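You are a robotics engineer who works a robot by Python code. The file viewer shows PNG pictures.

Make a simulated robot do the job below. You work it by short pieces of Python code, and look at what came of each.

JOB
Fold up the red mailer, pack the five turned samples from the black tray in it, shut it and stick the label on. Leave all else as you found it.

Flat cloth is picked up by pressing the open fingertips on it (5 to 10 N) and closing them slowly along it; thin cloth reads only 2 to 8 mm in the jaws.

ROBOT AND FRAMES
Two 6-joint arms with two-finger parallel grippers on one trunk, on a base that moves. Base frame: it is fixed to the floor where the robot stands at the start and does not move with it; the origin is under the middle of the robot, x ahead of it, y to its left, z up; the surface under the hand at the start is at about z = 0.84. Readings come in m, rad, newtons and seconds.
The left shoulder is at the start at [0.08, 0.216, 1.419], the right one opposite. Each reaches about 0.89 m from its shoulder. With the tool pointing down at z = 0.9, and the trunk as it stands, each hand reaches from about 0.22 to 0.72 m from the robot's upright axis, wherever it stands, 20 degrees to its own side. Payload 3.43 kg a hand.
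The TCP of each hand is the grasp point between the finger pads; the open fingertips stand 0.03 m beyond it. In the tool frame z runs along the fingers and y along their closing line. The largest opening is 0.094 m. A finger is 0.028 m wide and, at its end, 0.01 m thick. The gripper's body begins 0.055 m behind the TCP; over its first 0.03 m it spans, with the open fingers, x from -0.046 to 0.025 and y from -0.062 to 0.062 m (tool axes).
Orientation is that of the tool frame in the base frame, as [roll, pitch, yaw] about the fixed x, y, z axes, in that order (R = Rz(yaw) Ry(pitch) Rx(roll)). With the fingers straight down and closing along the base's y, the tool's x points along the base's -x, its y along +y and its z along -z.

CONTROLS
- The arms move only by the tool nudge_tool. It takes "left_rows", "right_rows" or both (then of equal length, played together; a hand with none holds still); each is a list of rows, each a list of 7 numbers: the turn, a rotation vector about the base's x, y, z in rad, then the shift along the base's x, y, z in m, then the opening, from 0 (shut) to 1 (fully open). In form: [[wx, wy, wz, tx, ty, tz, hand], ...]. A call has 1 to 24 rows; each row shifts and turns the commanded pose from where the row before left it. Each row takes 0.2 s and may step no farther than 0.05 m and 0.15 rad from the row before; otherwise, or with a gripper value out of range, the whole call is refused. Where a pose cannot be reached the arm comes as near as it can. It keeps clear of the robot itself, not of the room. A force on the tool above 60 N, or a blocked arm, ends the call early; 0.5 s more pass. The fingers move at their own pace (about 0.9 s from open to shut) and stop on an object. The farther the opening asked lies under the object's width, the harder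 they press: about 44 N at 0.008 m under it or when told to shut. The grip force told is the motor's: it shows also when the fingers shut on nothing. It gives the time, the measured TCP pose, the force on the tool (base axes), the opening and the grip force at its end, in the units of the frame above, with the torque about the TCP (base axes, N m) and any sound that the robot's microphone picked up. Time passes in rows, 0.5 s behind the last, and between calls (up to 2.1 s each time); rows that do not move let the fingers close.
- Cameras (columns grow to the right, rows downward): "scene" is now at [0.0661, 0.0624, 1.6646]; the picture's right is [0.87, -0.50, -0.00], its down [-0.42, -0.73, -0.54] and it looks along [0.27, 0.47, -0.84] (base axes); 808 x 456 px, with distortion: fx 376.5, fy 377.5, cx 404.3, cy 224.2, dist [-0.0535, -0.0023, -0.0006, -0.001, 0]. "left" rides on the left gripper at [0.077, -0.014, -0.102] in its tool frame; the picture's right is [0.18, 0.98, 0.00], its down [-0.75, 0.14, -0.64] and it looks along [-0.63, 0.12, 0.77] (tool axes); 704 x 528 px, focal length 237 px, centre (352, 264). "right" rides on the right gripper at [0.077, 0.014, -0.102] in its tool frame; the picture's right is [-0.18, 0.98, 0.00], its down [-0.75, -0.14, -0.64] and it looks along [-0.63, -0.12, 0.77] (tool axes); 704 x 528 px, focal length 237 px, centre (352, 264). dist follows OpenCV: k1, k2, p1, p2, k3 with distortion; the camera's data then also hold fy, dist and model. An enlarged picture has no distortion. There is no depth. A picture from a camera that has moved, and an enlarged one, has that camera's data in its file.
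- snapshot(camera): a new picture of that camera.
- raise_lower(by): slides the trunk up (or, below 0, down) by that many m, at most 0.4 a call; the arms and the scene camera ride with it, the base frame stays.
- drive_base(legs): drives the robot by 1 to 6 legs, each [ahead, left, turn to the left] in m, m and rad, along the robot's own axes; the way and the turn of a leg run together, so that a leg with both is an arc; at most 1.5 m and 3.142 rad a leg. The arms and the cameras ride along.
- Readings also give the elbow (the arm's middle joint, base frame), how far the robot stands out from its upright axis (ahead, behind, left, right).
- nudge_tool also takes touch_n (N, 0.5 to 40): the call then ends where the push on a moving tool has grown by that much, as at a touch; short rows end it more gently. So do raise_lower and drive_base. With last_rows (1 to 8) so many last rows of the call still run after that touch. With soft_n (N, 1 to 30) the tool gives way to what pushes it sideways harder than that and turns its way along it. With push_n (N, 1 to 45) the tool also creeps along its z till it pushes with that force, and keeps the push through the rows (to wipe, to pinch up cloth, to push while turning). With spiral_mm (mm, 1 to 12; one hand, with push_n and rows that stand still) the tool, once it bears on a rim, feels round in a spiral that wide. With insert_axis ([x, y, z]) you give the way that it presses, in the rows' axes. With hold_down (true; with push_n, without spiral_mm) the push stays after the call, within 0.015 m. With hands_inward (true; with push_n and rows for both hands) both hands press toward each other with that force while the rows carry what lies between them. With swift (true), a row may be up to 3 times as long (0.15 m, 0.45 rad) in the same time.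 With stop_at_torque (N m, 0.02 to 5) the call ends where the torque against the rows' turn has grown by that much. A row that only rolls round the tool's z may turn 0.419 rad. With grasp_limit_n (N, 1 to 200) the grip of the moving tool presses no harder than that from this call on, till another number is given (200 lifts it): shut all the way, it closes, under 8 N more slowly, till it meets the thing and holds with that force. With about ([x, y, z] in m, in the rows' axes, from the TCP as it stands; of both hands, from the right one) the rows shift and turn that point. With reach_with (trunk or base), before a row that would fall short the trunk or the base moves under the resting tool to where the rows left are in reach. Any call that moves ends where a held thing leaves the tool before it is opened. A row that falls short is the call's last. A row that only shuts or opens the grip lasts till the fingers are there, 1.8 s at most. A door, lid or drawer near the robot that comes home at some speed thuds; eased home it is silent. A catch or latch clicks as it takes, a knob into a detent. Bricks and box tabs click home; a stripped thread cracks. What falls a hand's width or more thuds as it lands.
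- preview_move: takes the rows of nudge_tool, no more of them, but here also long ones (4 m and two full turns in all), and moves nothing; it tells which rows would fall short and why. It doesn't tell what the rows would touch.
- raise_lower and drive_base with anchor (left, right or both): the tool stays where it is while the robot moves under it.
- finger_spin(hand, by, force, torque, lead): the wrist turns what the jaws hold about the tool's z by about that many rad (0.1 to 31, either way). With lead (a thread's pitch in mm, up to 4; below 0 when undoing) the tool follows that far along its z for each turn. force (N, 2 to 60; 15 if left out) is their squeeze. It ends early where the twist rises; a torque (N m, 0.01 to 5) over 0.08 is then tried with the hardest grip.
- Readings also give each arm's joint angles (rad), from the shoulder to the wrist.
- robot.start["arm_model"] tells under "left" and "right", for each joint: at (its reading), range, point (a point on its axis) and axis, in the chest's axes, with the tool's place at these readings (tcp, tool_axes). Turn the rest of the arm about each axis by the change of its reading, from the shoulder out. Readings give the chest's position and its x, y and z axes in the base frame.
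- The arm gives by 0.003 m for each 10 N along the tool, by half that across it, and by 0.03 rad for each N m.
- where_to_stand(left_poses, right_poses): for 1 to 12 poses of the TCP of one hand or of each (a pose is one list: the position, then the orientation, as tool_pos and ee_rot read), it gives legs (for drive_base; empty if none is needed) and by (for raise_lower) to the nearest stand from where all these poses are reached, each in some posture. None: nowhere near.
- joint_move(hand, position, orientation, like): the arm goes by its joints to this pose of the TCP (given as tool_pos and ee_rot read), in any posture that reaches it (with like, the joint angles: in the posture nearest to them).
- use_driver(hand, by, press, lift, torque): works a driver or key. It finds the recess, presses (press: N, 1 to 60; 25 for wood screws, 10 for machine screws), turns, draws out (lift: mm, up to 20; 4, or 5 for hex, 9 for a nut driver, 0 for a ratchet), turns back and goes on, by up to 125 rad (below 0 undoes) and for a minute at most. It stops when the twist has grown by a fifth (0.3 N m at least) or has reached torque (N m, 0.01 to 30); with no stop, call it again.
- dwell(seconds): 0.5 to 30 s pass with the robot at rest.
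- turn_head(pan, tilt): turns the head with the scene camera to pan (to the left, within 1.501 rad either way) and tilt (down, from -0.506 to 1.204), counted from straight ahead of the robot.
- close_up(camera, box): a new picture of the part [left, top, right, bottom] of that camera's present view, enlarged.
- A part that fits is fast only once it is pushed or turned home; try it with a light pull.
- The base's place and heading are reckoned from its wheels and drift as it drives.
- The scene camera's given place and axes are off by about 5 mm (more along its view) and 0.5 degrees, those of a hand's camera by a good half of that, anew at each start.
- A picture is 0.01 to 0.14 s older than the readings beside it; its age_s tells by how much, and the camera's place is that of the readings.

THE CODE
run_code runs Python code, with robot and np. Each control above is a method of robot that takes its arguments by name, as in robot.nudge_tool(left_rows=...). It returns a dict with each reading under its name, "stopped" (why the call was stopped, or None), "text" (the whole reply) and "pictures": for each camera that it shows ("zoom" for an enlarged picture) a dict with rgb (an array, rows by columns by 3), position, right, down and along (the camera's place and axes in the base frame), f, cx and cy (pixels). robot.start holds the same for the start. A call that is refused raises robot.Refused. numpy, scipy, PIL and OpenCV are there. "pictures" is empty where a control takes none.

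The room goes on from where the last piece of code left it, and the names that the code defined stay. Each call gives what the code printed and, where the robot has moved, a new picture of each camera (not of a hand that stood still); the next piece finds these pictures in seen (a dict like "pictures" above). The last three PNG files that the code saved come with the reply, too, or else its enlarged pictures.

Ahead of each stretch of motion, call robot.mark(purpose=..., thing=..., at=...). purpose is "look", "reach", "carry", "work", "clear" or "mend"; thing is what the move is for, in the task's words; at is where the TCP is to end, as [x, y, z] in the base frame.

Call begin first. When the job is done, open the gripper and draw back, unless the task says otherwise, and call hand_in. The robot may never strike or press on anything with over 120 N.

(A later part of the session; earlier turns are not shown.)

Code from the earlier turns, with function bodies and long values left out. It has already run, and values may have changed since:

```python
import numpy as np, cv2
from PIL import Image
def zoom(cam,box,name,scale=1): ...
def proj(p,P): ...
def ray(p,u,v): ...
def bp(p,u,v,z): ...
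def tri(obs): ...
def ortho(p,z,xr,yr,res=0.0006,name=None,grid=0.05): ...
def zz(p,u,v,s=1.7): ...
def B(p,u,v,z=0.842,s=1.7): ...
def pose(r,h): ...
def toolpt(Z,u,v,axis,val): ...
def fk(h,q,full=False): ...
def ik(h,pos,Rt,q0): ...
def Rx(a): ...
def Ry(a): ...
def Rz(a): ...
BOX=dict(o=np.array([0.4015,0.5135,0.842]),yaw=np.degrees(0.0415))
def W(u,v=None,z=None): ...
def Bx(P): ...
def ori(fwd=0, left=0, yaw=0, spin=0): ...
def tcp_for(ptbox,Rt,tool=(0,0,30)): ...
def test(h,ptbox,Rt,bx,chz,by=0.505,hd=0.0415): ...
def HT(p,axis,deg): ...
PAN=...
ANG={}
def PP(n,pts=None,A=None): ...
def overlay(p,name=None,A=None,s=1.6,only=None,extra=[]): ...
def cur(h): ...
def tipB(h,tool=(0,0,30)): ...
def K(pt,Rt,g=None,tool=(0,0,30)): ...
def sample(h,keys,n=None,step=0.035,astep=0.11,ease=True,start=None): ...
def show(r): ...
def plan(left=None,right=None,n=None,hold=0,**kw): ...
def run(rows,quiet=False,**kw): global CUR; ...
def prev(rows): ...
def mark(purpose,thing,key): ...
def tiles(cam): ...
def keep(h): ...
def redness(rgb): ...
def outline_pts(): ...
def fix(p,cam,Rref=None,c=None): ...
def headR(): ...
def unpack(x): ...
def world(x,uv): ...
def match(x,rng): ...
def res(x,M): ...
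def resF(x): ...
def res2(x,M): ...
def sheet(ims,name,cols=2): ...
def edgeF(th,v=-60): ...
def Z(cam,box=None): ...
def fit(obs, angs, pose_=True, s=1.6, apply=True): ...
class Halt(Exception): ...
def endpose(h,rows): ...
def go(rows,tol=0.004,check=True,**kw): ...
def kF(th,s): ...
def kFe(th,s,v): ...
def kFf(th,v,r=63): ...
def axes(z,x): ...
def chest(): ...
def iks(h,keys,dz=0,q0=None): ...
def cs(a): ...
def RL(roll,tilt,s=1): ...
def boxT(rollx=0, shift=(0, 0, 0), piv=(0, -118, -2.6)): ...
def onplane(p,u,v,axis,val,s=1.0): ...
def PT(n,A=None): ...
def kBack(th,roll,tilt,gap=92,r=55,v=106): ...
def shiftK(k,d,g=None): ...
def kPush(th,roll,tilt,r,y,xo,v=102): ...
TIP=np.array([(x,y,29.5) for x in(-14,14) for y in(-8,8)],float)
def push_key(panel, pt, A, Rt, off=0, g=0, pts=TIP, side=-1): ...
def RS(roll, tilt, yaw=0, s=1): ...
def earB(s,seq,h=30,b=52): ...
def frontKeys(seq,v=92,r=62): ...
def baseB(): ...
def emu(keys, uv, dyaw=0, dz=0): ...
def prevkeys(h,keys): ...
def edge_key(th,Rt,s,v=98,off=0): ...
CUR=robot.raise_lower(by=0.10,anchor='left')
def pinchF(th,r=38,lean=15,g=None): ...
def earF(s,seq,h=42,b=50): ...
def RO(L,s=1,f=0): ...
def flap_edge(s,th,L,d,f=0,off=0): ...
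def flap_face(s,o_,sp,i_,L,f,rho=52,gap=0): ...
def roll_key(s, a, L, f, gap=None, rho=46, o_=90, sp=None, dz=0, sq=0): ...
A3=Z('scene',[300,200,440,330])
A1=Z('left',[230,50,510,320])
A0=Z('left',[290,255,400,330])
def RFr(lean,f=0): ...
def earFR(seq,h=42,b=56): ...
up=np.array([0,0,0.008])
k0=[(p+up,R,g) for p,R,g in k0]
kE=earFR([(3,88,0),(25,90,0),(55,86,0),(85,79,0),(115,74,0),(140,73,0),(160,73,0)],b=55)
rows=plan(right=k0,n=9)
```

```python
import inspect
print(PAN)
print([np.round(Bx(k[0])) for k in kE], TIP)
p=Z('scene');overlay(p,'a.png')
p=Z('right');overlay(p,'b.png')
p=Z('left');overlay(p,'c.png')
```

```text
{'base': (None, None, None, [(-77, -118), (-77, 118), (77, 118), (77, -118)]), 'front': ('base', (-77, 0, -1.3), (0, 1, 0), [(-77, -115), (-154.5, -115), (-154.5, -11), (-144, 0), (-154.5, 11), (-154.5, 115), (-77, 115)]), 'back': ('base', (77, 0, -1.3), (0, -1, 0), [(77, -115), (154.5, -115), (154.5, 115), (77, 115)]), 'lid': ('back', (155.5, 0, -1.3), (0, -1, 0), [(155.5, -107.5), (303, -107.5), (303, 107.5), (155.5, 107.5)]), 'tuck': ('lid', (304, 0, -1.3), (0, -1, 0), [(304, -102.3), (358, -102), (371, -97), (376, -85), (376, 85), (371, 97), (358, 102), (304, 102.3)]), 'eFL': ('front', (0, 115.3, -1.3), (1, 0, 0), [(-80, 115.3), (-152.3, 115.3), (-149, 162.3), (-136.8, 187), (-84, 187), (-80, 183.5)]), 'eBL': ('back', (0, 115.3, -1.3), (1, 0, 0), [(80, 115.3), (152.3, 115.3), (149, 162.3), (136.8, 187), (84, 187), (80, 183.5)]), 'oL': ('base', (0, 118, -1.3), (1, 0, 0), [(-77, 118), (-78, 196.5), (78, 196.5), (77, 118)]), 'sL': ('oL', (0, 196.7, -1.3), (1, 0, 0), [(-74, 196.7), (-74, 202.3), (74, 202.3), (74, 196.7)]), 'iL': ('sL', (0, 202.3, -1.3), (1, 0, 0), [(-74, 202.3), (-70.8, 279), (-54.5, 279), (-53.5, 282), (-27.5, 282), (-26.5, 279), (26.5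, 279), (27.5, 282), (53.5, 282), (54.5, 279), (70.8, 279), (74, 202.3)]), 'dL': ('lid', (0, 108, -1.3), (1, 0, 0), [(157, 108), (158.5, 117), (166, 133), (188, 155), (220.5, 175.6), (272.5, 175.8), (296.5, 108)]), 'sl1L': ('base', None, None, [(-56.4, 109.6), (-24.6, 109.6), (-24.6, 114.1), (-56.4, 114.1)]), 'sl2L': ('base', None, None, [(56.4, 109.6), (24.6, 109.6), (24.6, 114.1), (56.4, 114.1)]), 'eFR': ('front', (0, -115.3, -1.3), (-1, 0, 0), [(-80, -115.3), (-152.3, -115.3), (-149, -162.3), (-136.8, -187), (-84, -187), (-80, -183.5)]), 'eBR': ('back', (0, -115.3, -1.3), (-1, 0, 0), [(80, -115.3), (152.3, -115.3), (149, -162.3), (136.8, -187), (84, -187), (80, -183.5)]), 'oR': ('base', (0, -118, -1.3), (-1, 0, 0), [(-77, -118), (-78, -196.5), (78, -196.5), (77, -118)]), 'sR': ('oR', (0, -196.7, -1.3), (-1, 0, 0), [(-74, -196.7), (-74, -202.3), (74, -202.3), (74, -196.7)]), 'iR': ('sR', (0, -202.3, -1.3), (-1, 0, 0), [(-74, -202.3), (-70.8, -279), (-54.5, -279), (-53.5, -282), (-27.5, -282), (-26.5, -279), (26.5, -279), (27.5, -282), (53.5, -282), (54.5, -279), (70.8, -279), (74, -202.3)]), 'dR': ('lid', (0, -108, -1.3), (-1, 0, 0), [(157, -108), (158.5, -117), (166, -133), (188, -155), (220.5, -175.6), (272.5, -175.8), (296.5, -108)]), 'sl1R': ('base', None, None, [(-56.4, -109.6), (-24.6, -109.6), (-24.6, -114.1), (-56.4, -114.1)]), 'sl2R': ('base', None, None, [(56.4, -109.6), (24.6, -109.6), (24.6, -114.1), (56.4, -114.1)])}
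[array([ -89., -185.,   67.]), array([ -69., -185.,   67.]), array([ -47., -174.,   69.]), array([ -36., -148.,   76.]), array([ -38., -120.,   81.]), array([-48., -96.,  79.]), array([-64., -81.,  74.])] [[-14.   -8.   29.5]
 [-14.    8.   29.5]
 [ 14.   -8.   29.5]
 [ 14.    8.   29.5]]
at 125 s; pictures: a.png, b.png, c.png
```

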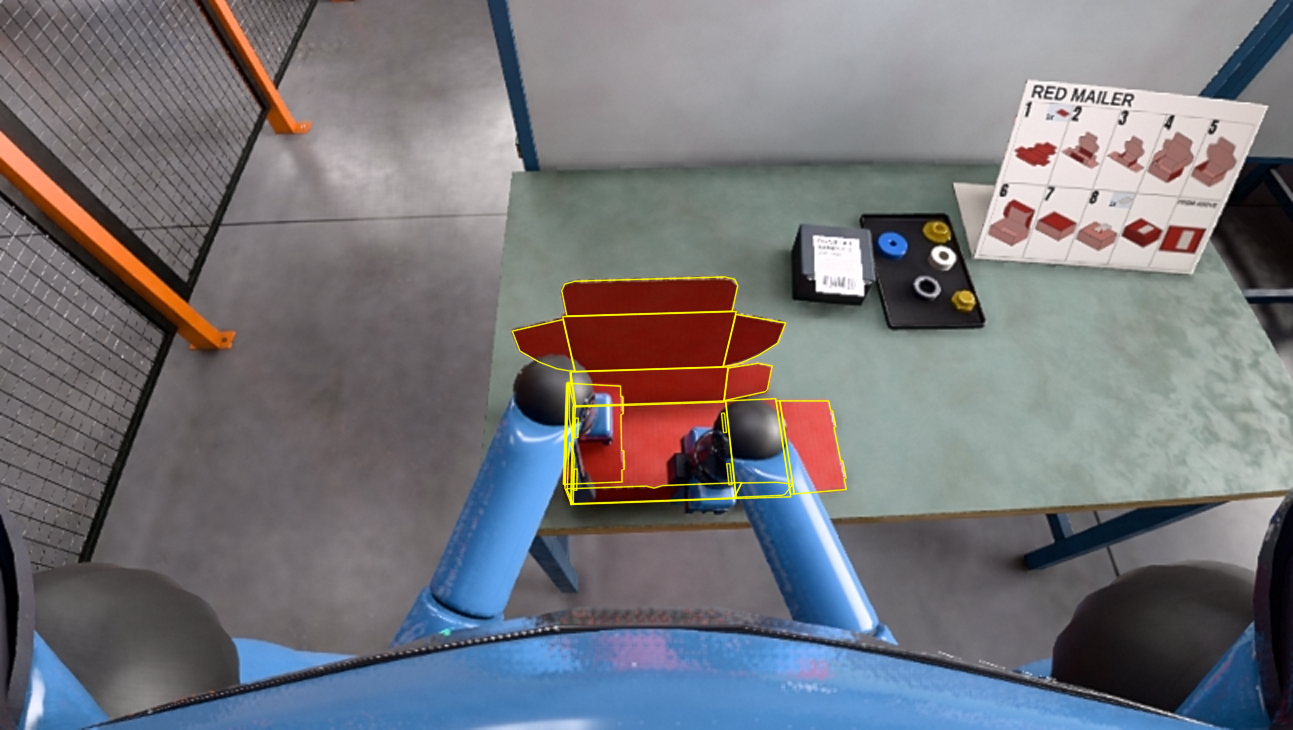

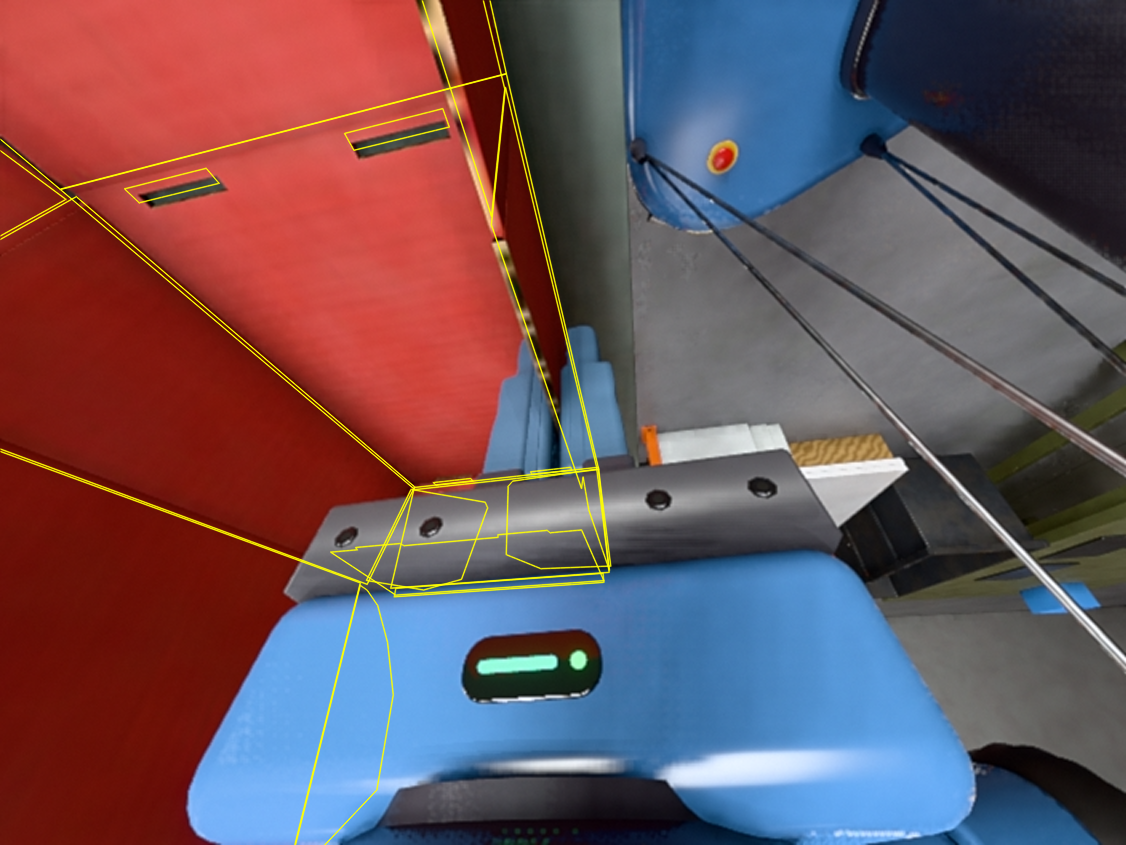

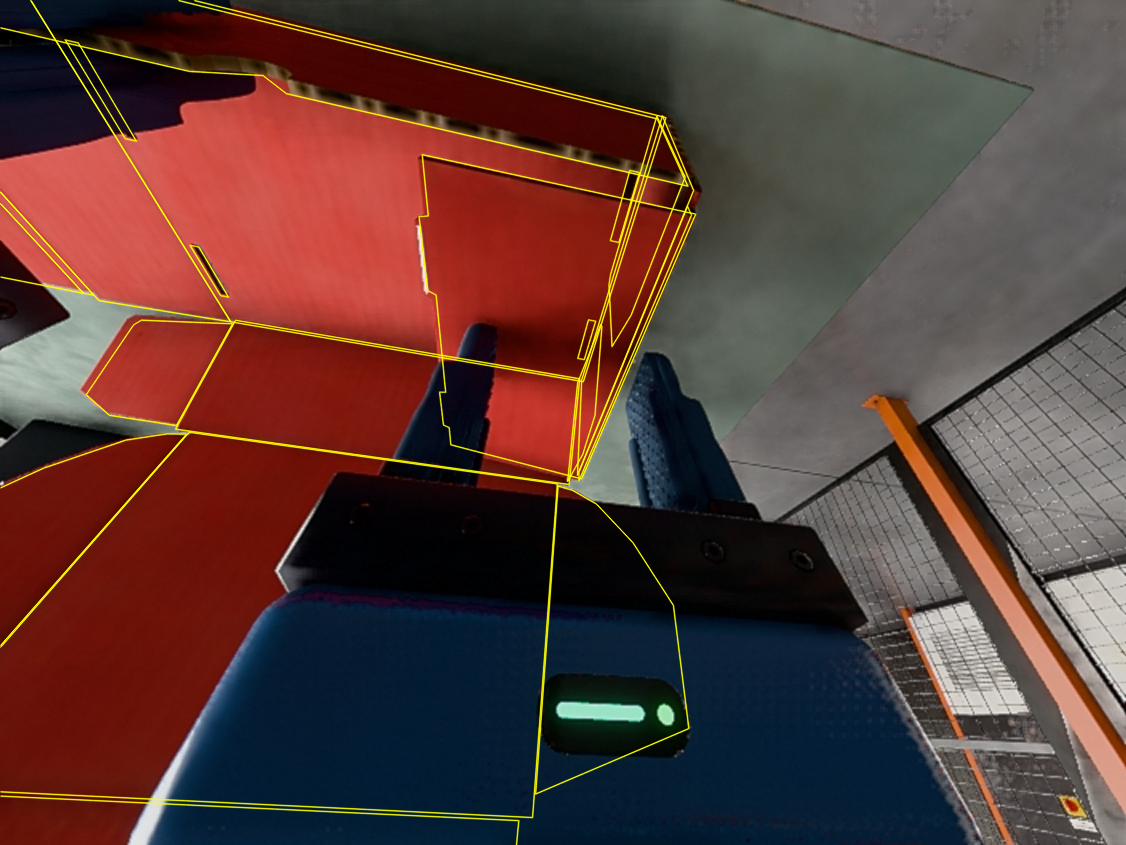

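```python
mark('reach','front-right ear of the red mailer',k0[-1])
go(rows,tol=0.015)
p1=Z('scene');overlay(p1,'a.png')
p2=Z('right');overlay(p2,'b.png')
p3=Z('left');overlay(p3,'c.png')
```

```text
t=127.7 stopped=None
left tip [-4.7 96.6 74.1] F [-3.3 -0.9 10.9] T [-0.34, 0.15, -0.08] open 0.0561 grip 0.4
right tip [-109.3 -171.2   31.8] F [-0.1  0.2 -0.1] T [-0.03, -0.04, 0.03] open 0.0001 grip 0.0
right joints allow a turn about the tool's z of: [4.712, -1.047]
chest z 1.437
at 128 s; pictures: scene, right, left, a.png, b.png, c.png
```

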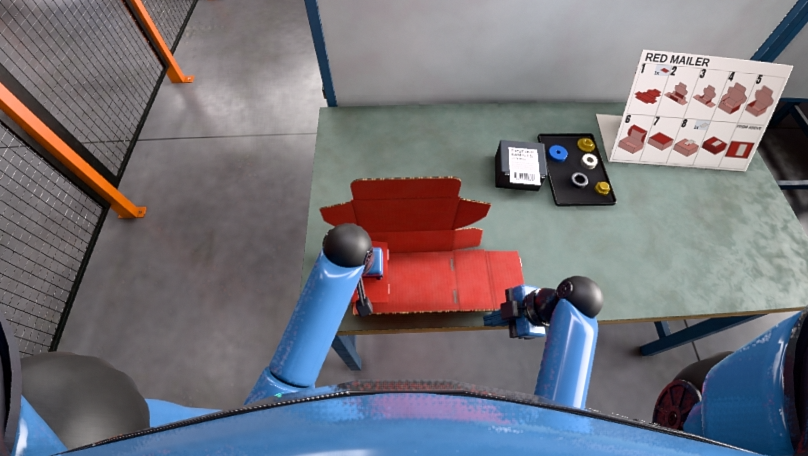

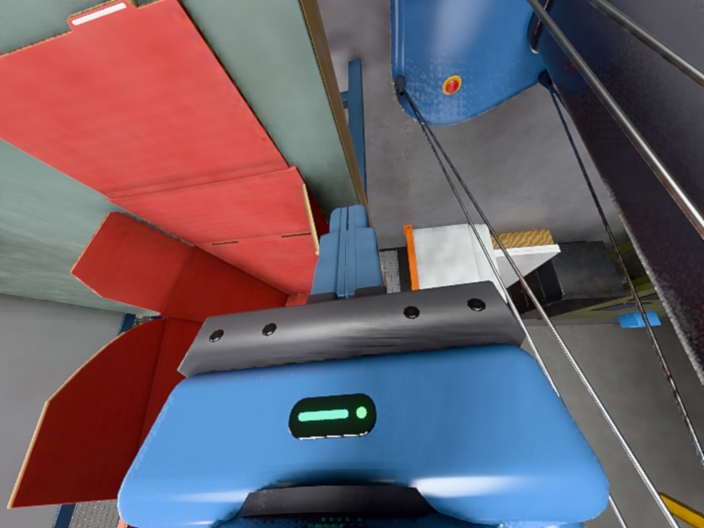

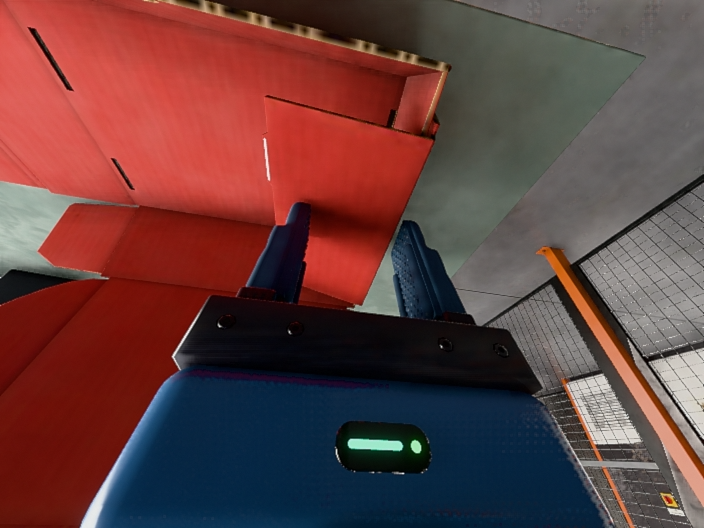

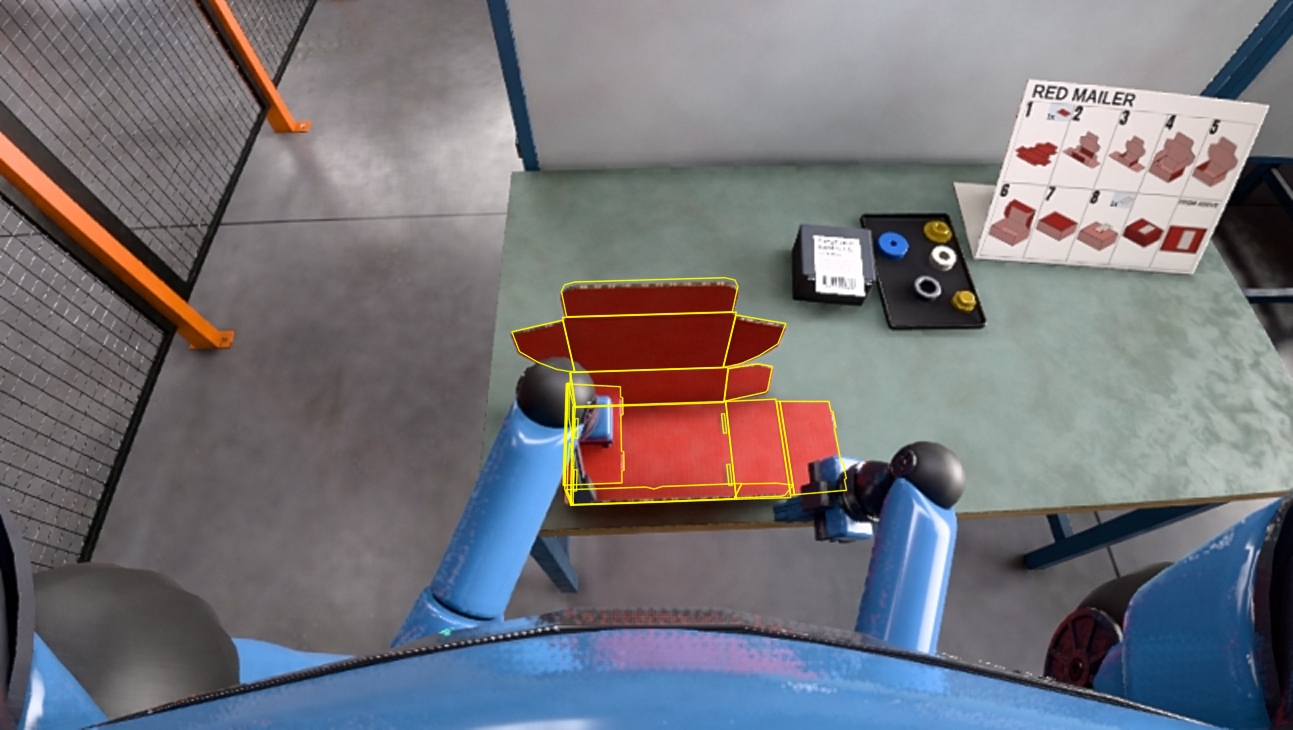

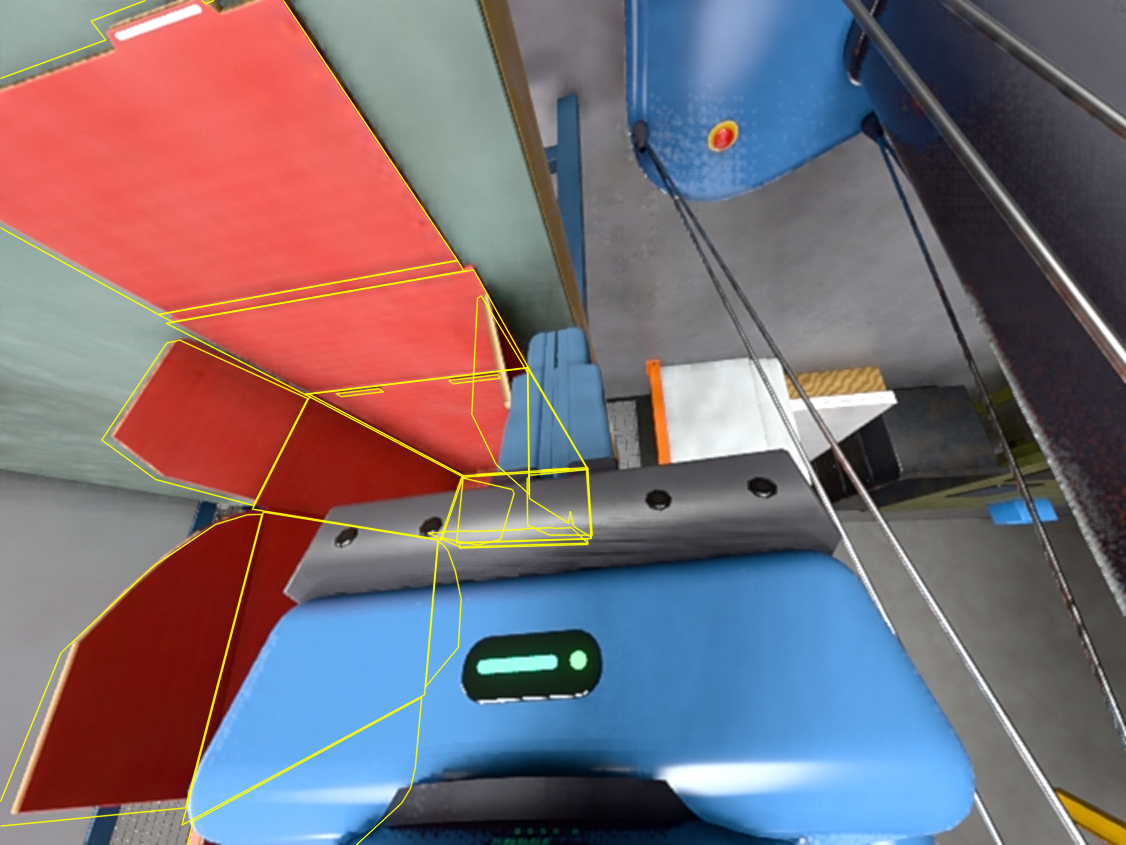

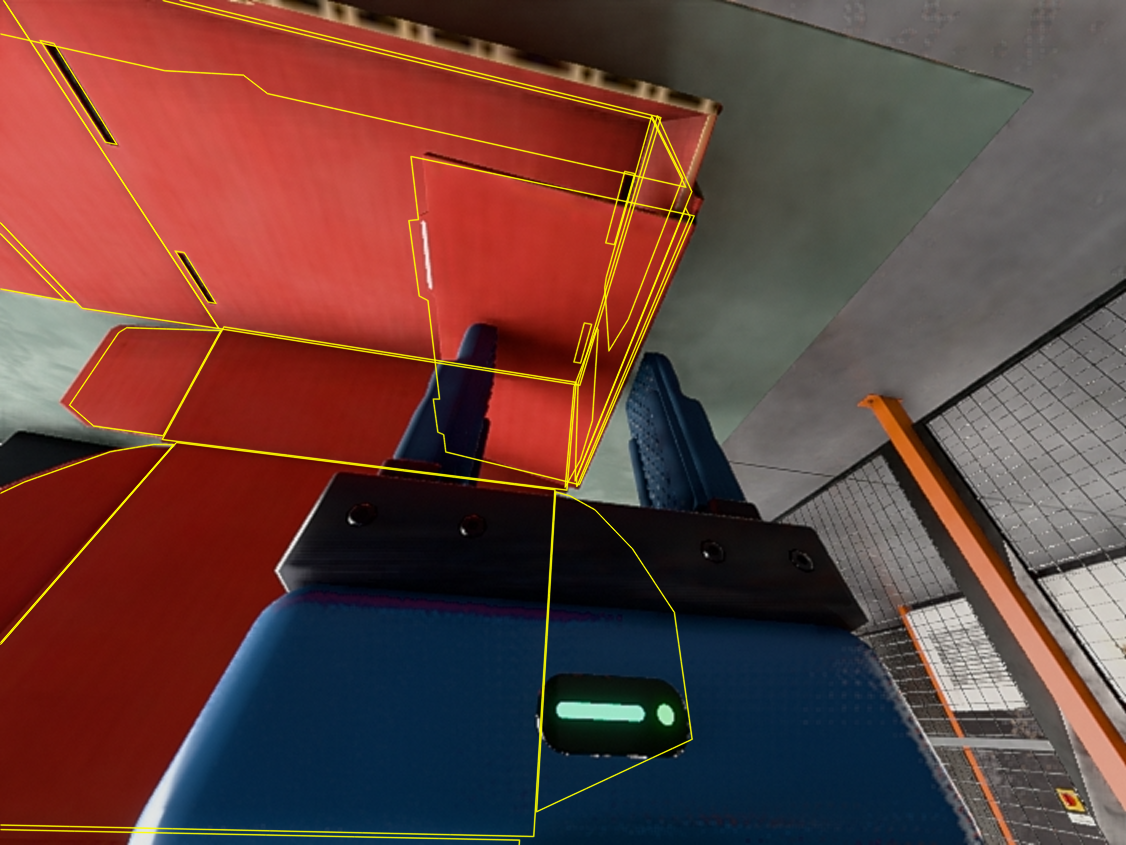

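```python
obs=[(p3,720,106,'front',(-154.5,115,-2.6)),(p3,427,154,'iL',(-70.8,279,-2.6)),(p3,703,204,'oL',(-78,196.5,-2.6)),
     (p3,48,44,'base',(-56.4,-112,0)),(p3,112,143,'base',(-24.6,-112,0)),(p3,179,252,'base',(24.6,-112,0)),(p3,212,302,'base',(56.4,-112,0))]
fit(obs,['front','iL','oL'],apply=False)
z=Z('left',[380,40,500,160]);Image.fromarray(z['rgb']).save('a.png')
z=Z('left',[240,180,440,330]);Image.fromarray(z['rgb']).save('b.png')
z=Z('scene',[310,170,550,330]);Image.fromarray(z['rgb']).save('c.png')
```

```text
shift [ 1.05  0.52 -0.47] {'front': np.float64(75.8), 'iL': np.float64(106.4), 'oL': np.float64(89.7)} res [0.3 0.5 0.4 0.7 0.2 0.4 0.4]
at 128 s; pictures: a.png, b.png, c.png
```

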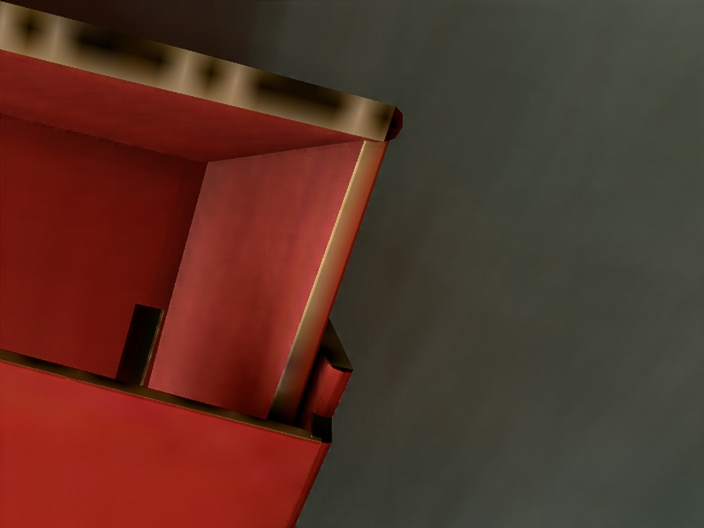

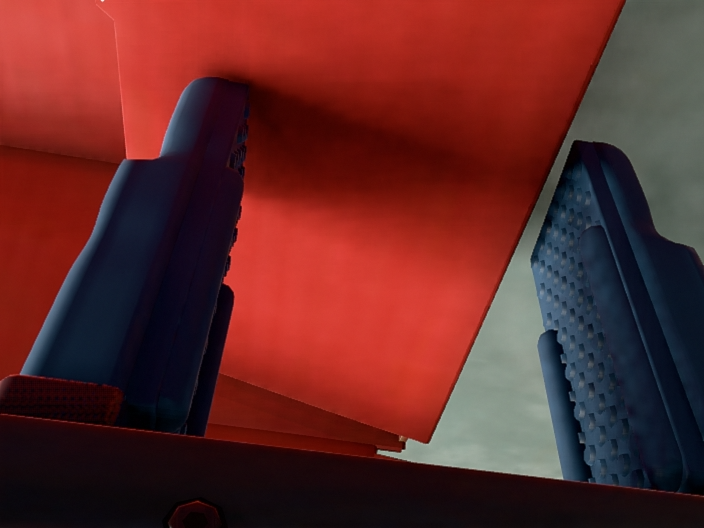

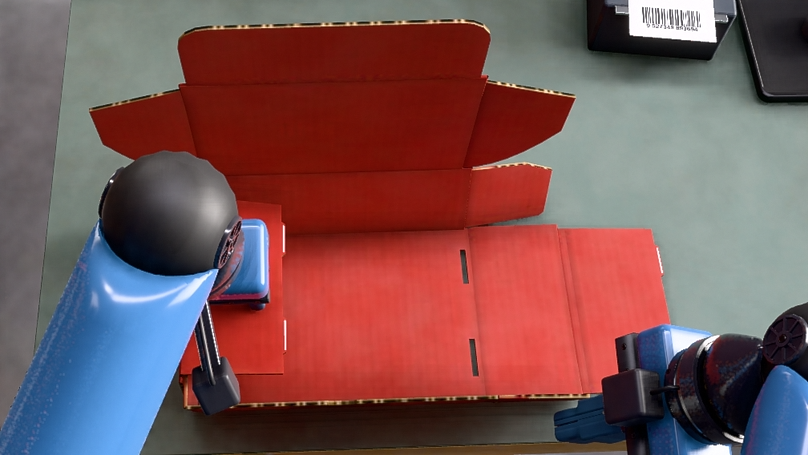

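```python
fit(obs,['front','iL','oL'],apply=True)
mark('work','fold the front-right ear of the red mailer',kE[-1])
go(plan(right=kE,n=13,hold=2),tol=0.008)
ANG['eFR']=160
p1=Z('scene',[310,170,550,330]);overlay(p1,'a.png')
p2=Z('right');overlay(p2,'b.png')
p3=Z('left');overlay(p3,'c.png')
```

```text
shift [ 1.05  0.52 -0.47] {'front': np.float64(75.8), 'iL': np.float64(106.4), 'oL': np.float64(89.7)} res [0.3 0.5 0.4 0.7 0.2 0.4 0.4]
t=131.0 stopped=None
left tip [-5.4 98.2 70. ] F [0.6 0.8 4.6] T [-0.13, 0.03, -0.02] open 0.0561 grip 0.1
right tip [-59.4 -68.4  46.9] F [ 0.8 -0.8  1.5] T [0.04, -0.05, 0.0] open 0.0001 grip 33.9
right joints allow a turn about the tool's z of: [4.363, -1.571]
chest z 1.438
at 131 s; pictures: scene, right, left, a.png, b.png, c.png
```

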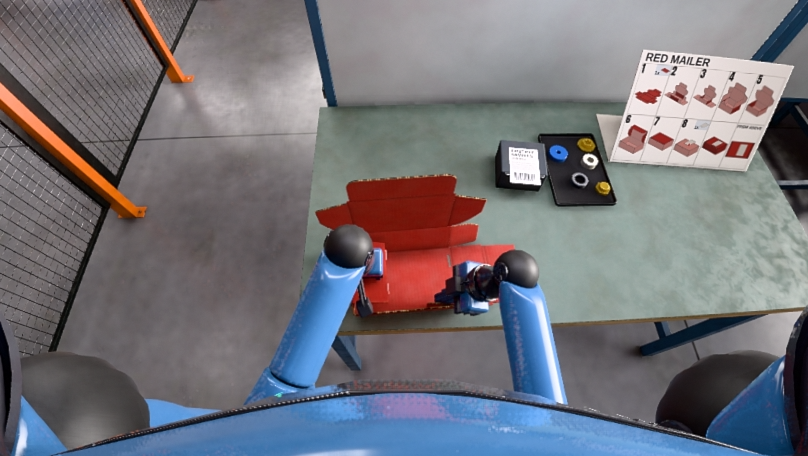

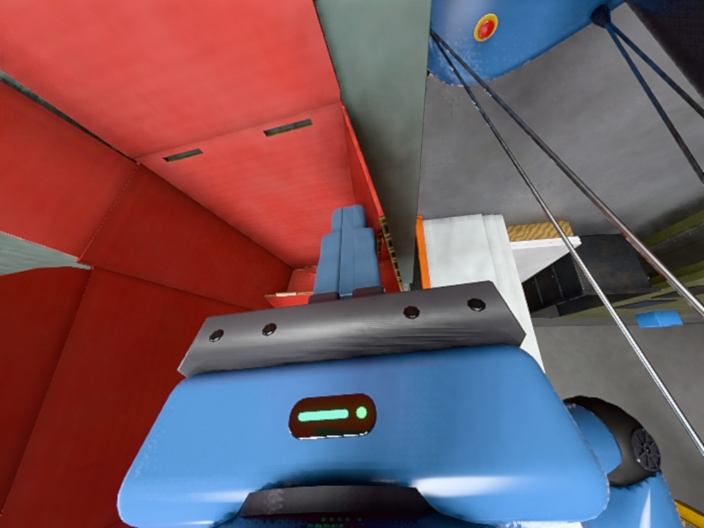

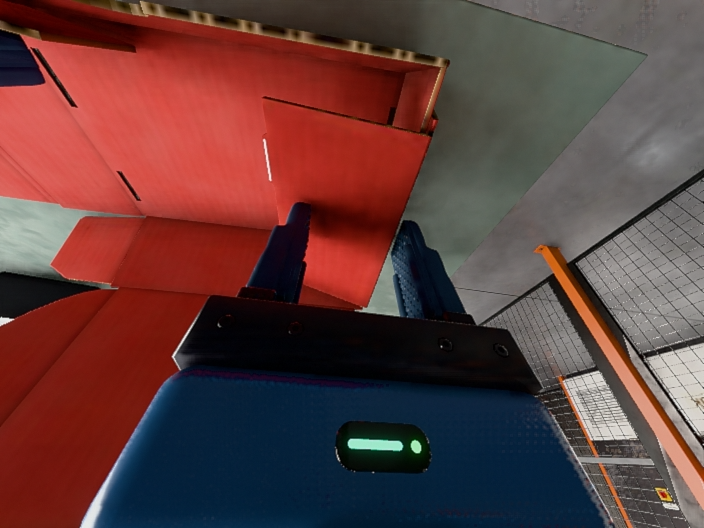

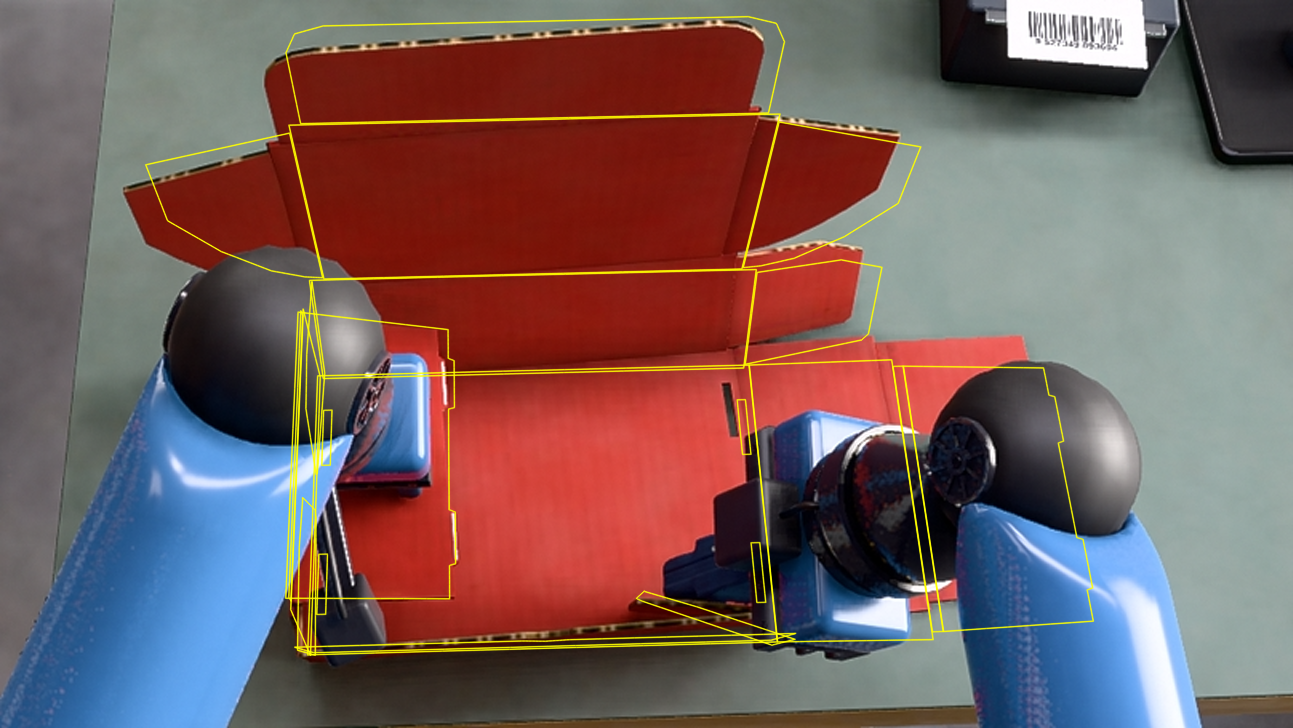

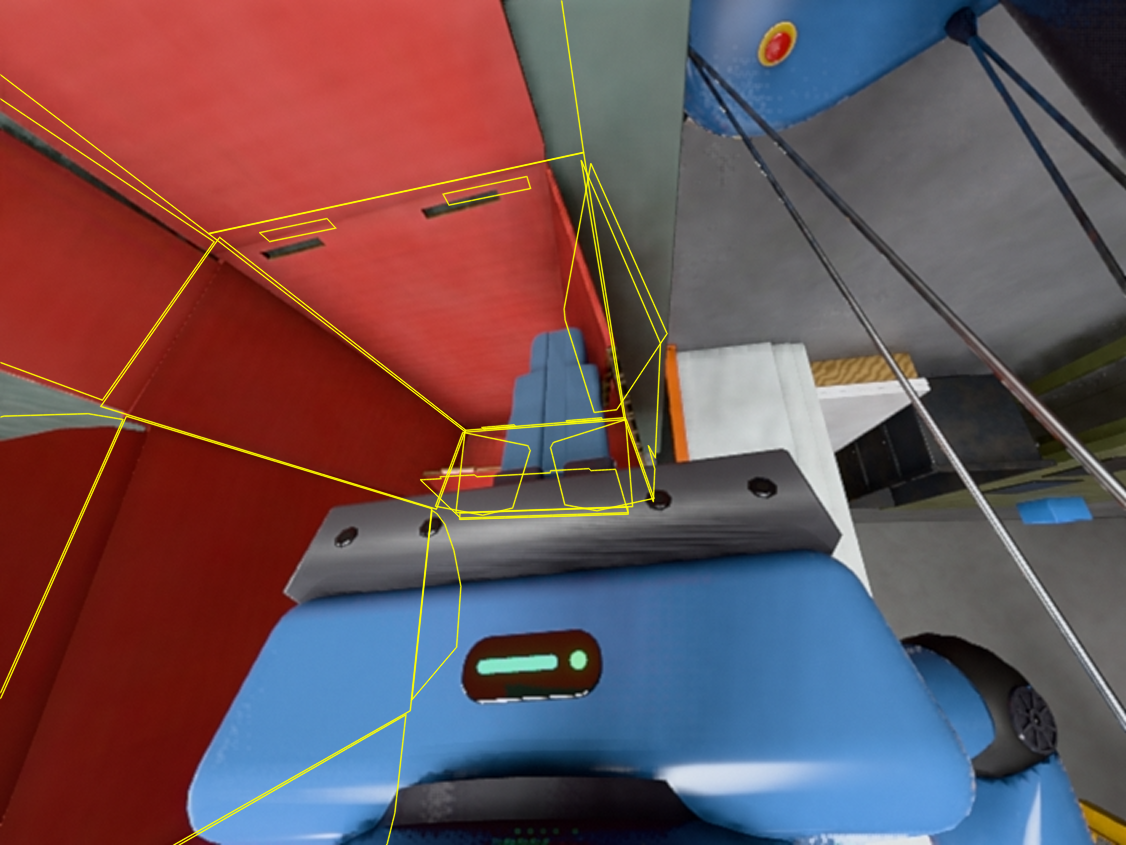

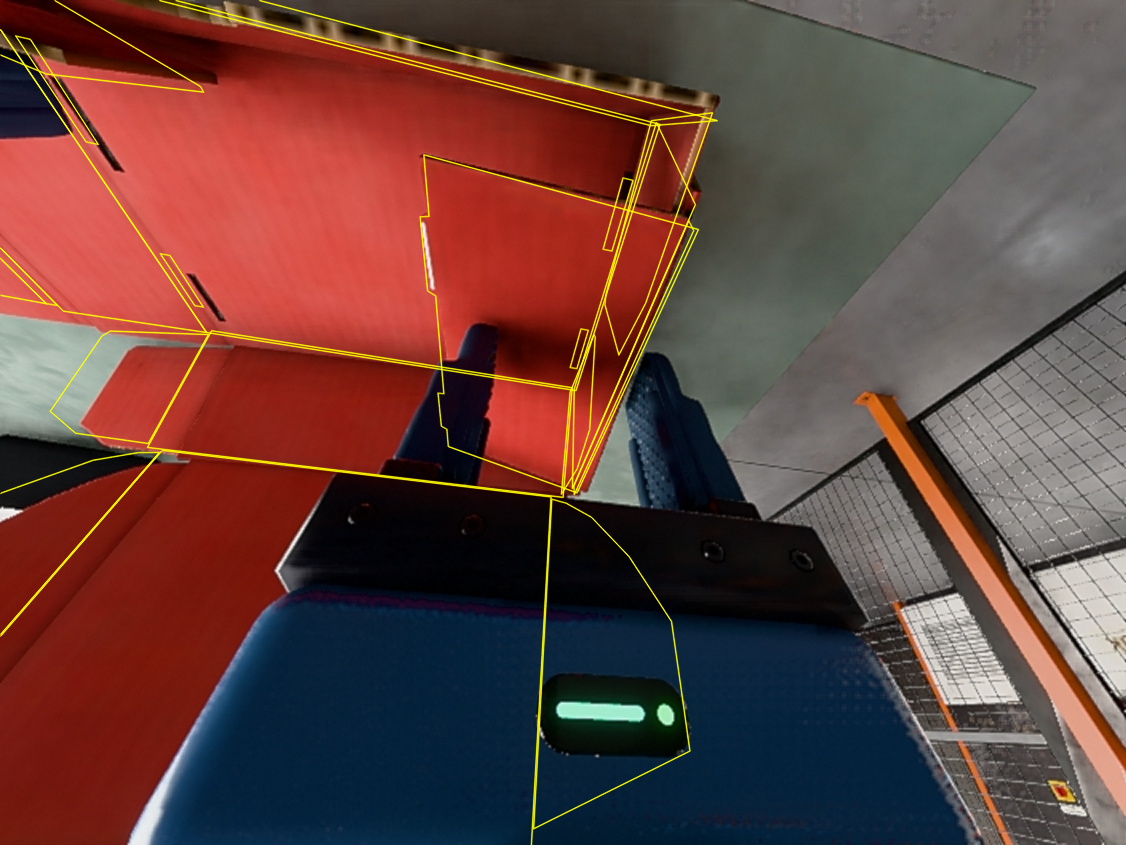

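```python
obs=[(p3,717,97,'front',(-154.5,115,-2.6)),(p3,424,155,'iL',(-70.8,279,-2.6)),(p3,700,193,'oL',(-78,196.5,-2.6)),
     (p3,52,77,'base',(-56.4,-112,0)),(p3,119,170,'base',(-24.6,-112,0)),(p3,190,274,'base',(24.6,-112,0)),(p3,222,320,'base',(56.4,-112,0)),
     (p2,263,255,'base',(56.4,-112,0)),(p2,322,242,'base',(24.6,-112,0)),(p2,425,213,'base',(-24.6,-112,0)),(p2,498,195,'base',(-56.4,-112,0)),
     (p1,727,383,'base',(56.4,-112,0)),(p1,734,437,'base',(24.6,-112,0)),(p1,1023,336,'iR',(70.8,-279,0)),(p1,124,189,'dL',(272.5,175.8,0)),(p1,899,135,'dR',(272.5,-175.8,0)),(p1,861,250,'eBR',(136.8,-187,0)),(p1,852,319,'eBR',(82,-186,0)),(p1,738,258,'back',(154.5,-115,0)),(p3,187,461,'back',(154.5,-107.5,0))]
fit(obs,['front','iL','oL','back','lid','eBR','roll'],apply=True)
overlay(p1,'a.png');overlay(p2,'b.png');overlay(p3,'c.png');print(BOX,tipB('left'),tipB('right'))
```

```text
shift [3.8  4.48 3.08] {'front': np.float64(76.3), 'iL': np.float64(109.9), 'oL': np.float64(91.4), 'back': np.float64(76.8), 'lid': np.float64(16.8), 'eBR': np.float64(-10.3), 'roll': np.float64(-0.0)} res [0.7 0.2 0.5 0.4 1.  0.9 1.4 0.9 1.3 0.6 2.1 0.7 0.2 0.7 0.4 0.3 1.2 2.
 1.2 1.2]
{'o': array([0.40972382, 0.55456906, 0.844     ]), 'yaw': np.float64(6.847771071800693)} [-4.4 94.4 70. ] [-67.3 -69.1  46.9]
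at 131 s; pictures: a.png, b.png, c.png
```

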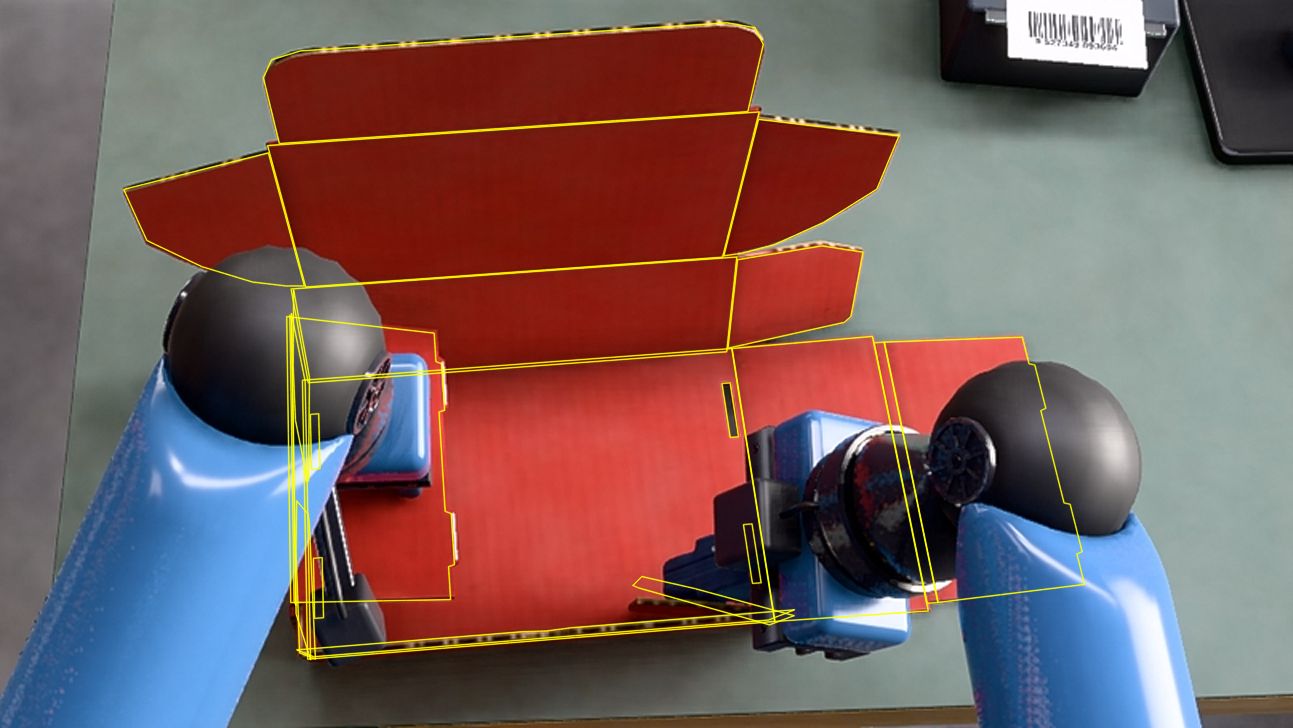

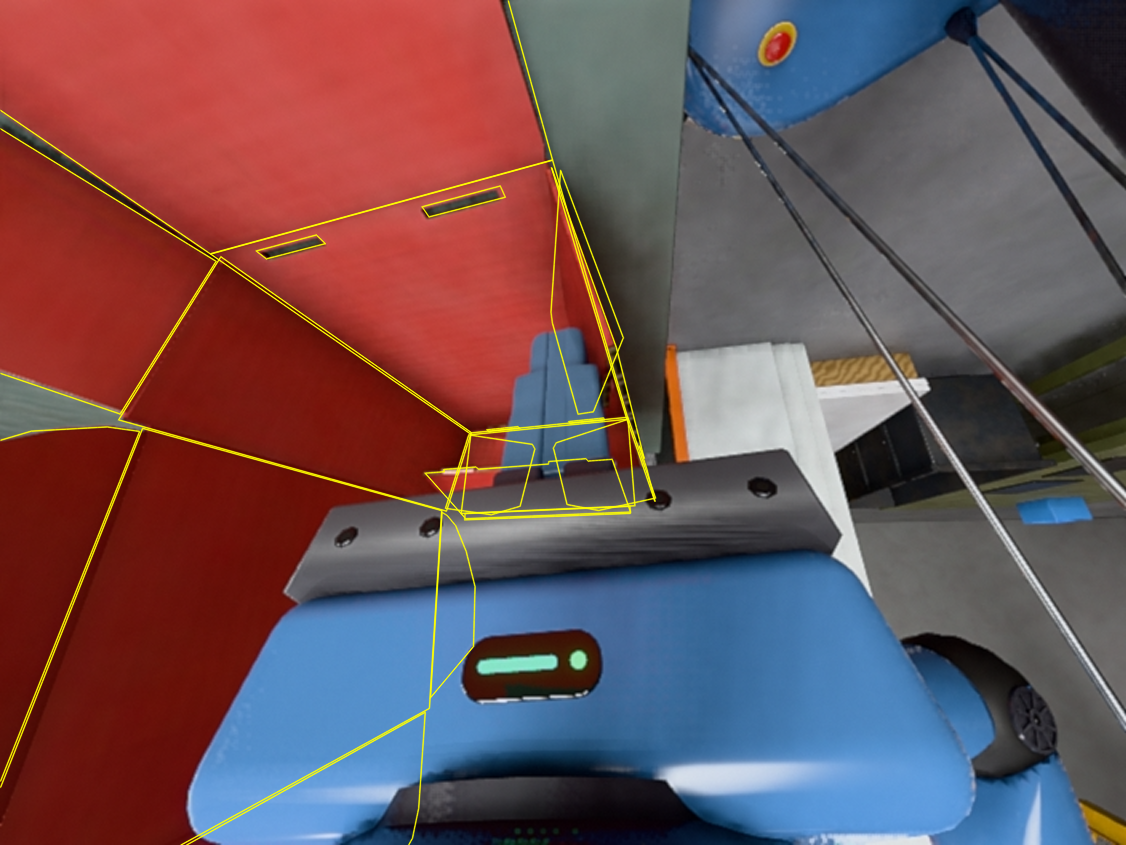

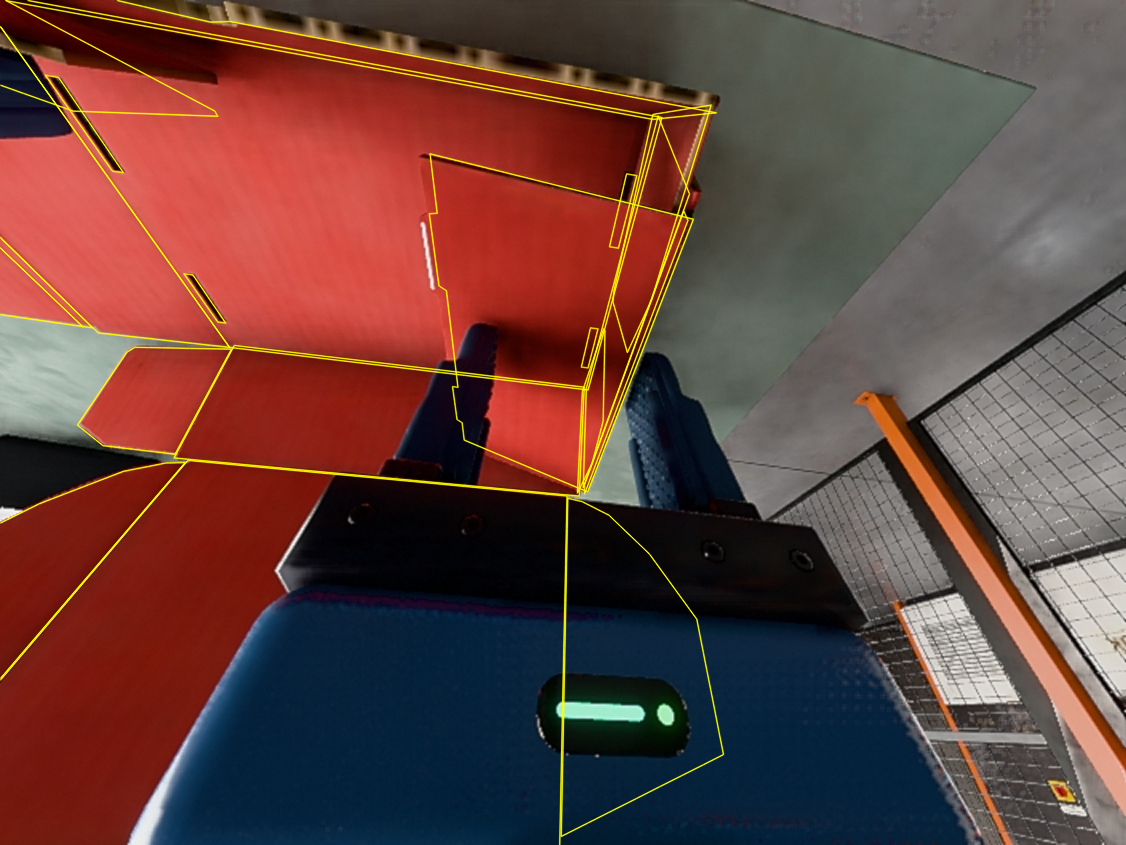

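```python
from matplotlib.path import Path as MPath
```

```text
Traceback (most recent call last):
  File "code84", line 1, in <module>
    from matplotlib.path import Path as MPath
ModuleNotFoundError: No module named 'matplotlib'
at 131 s; pictures: none, as the robot has not moved
```

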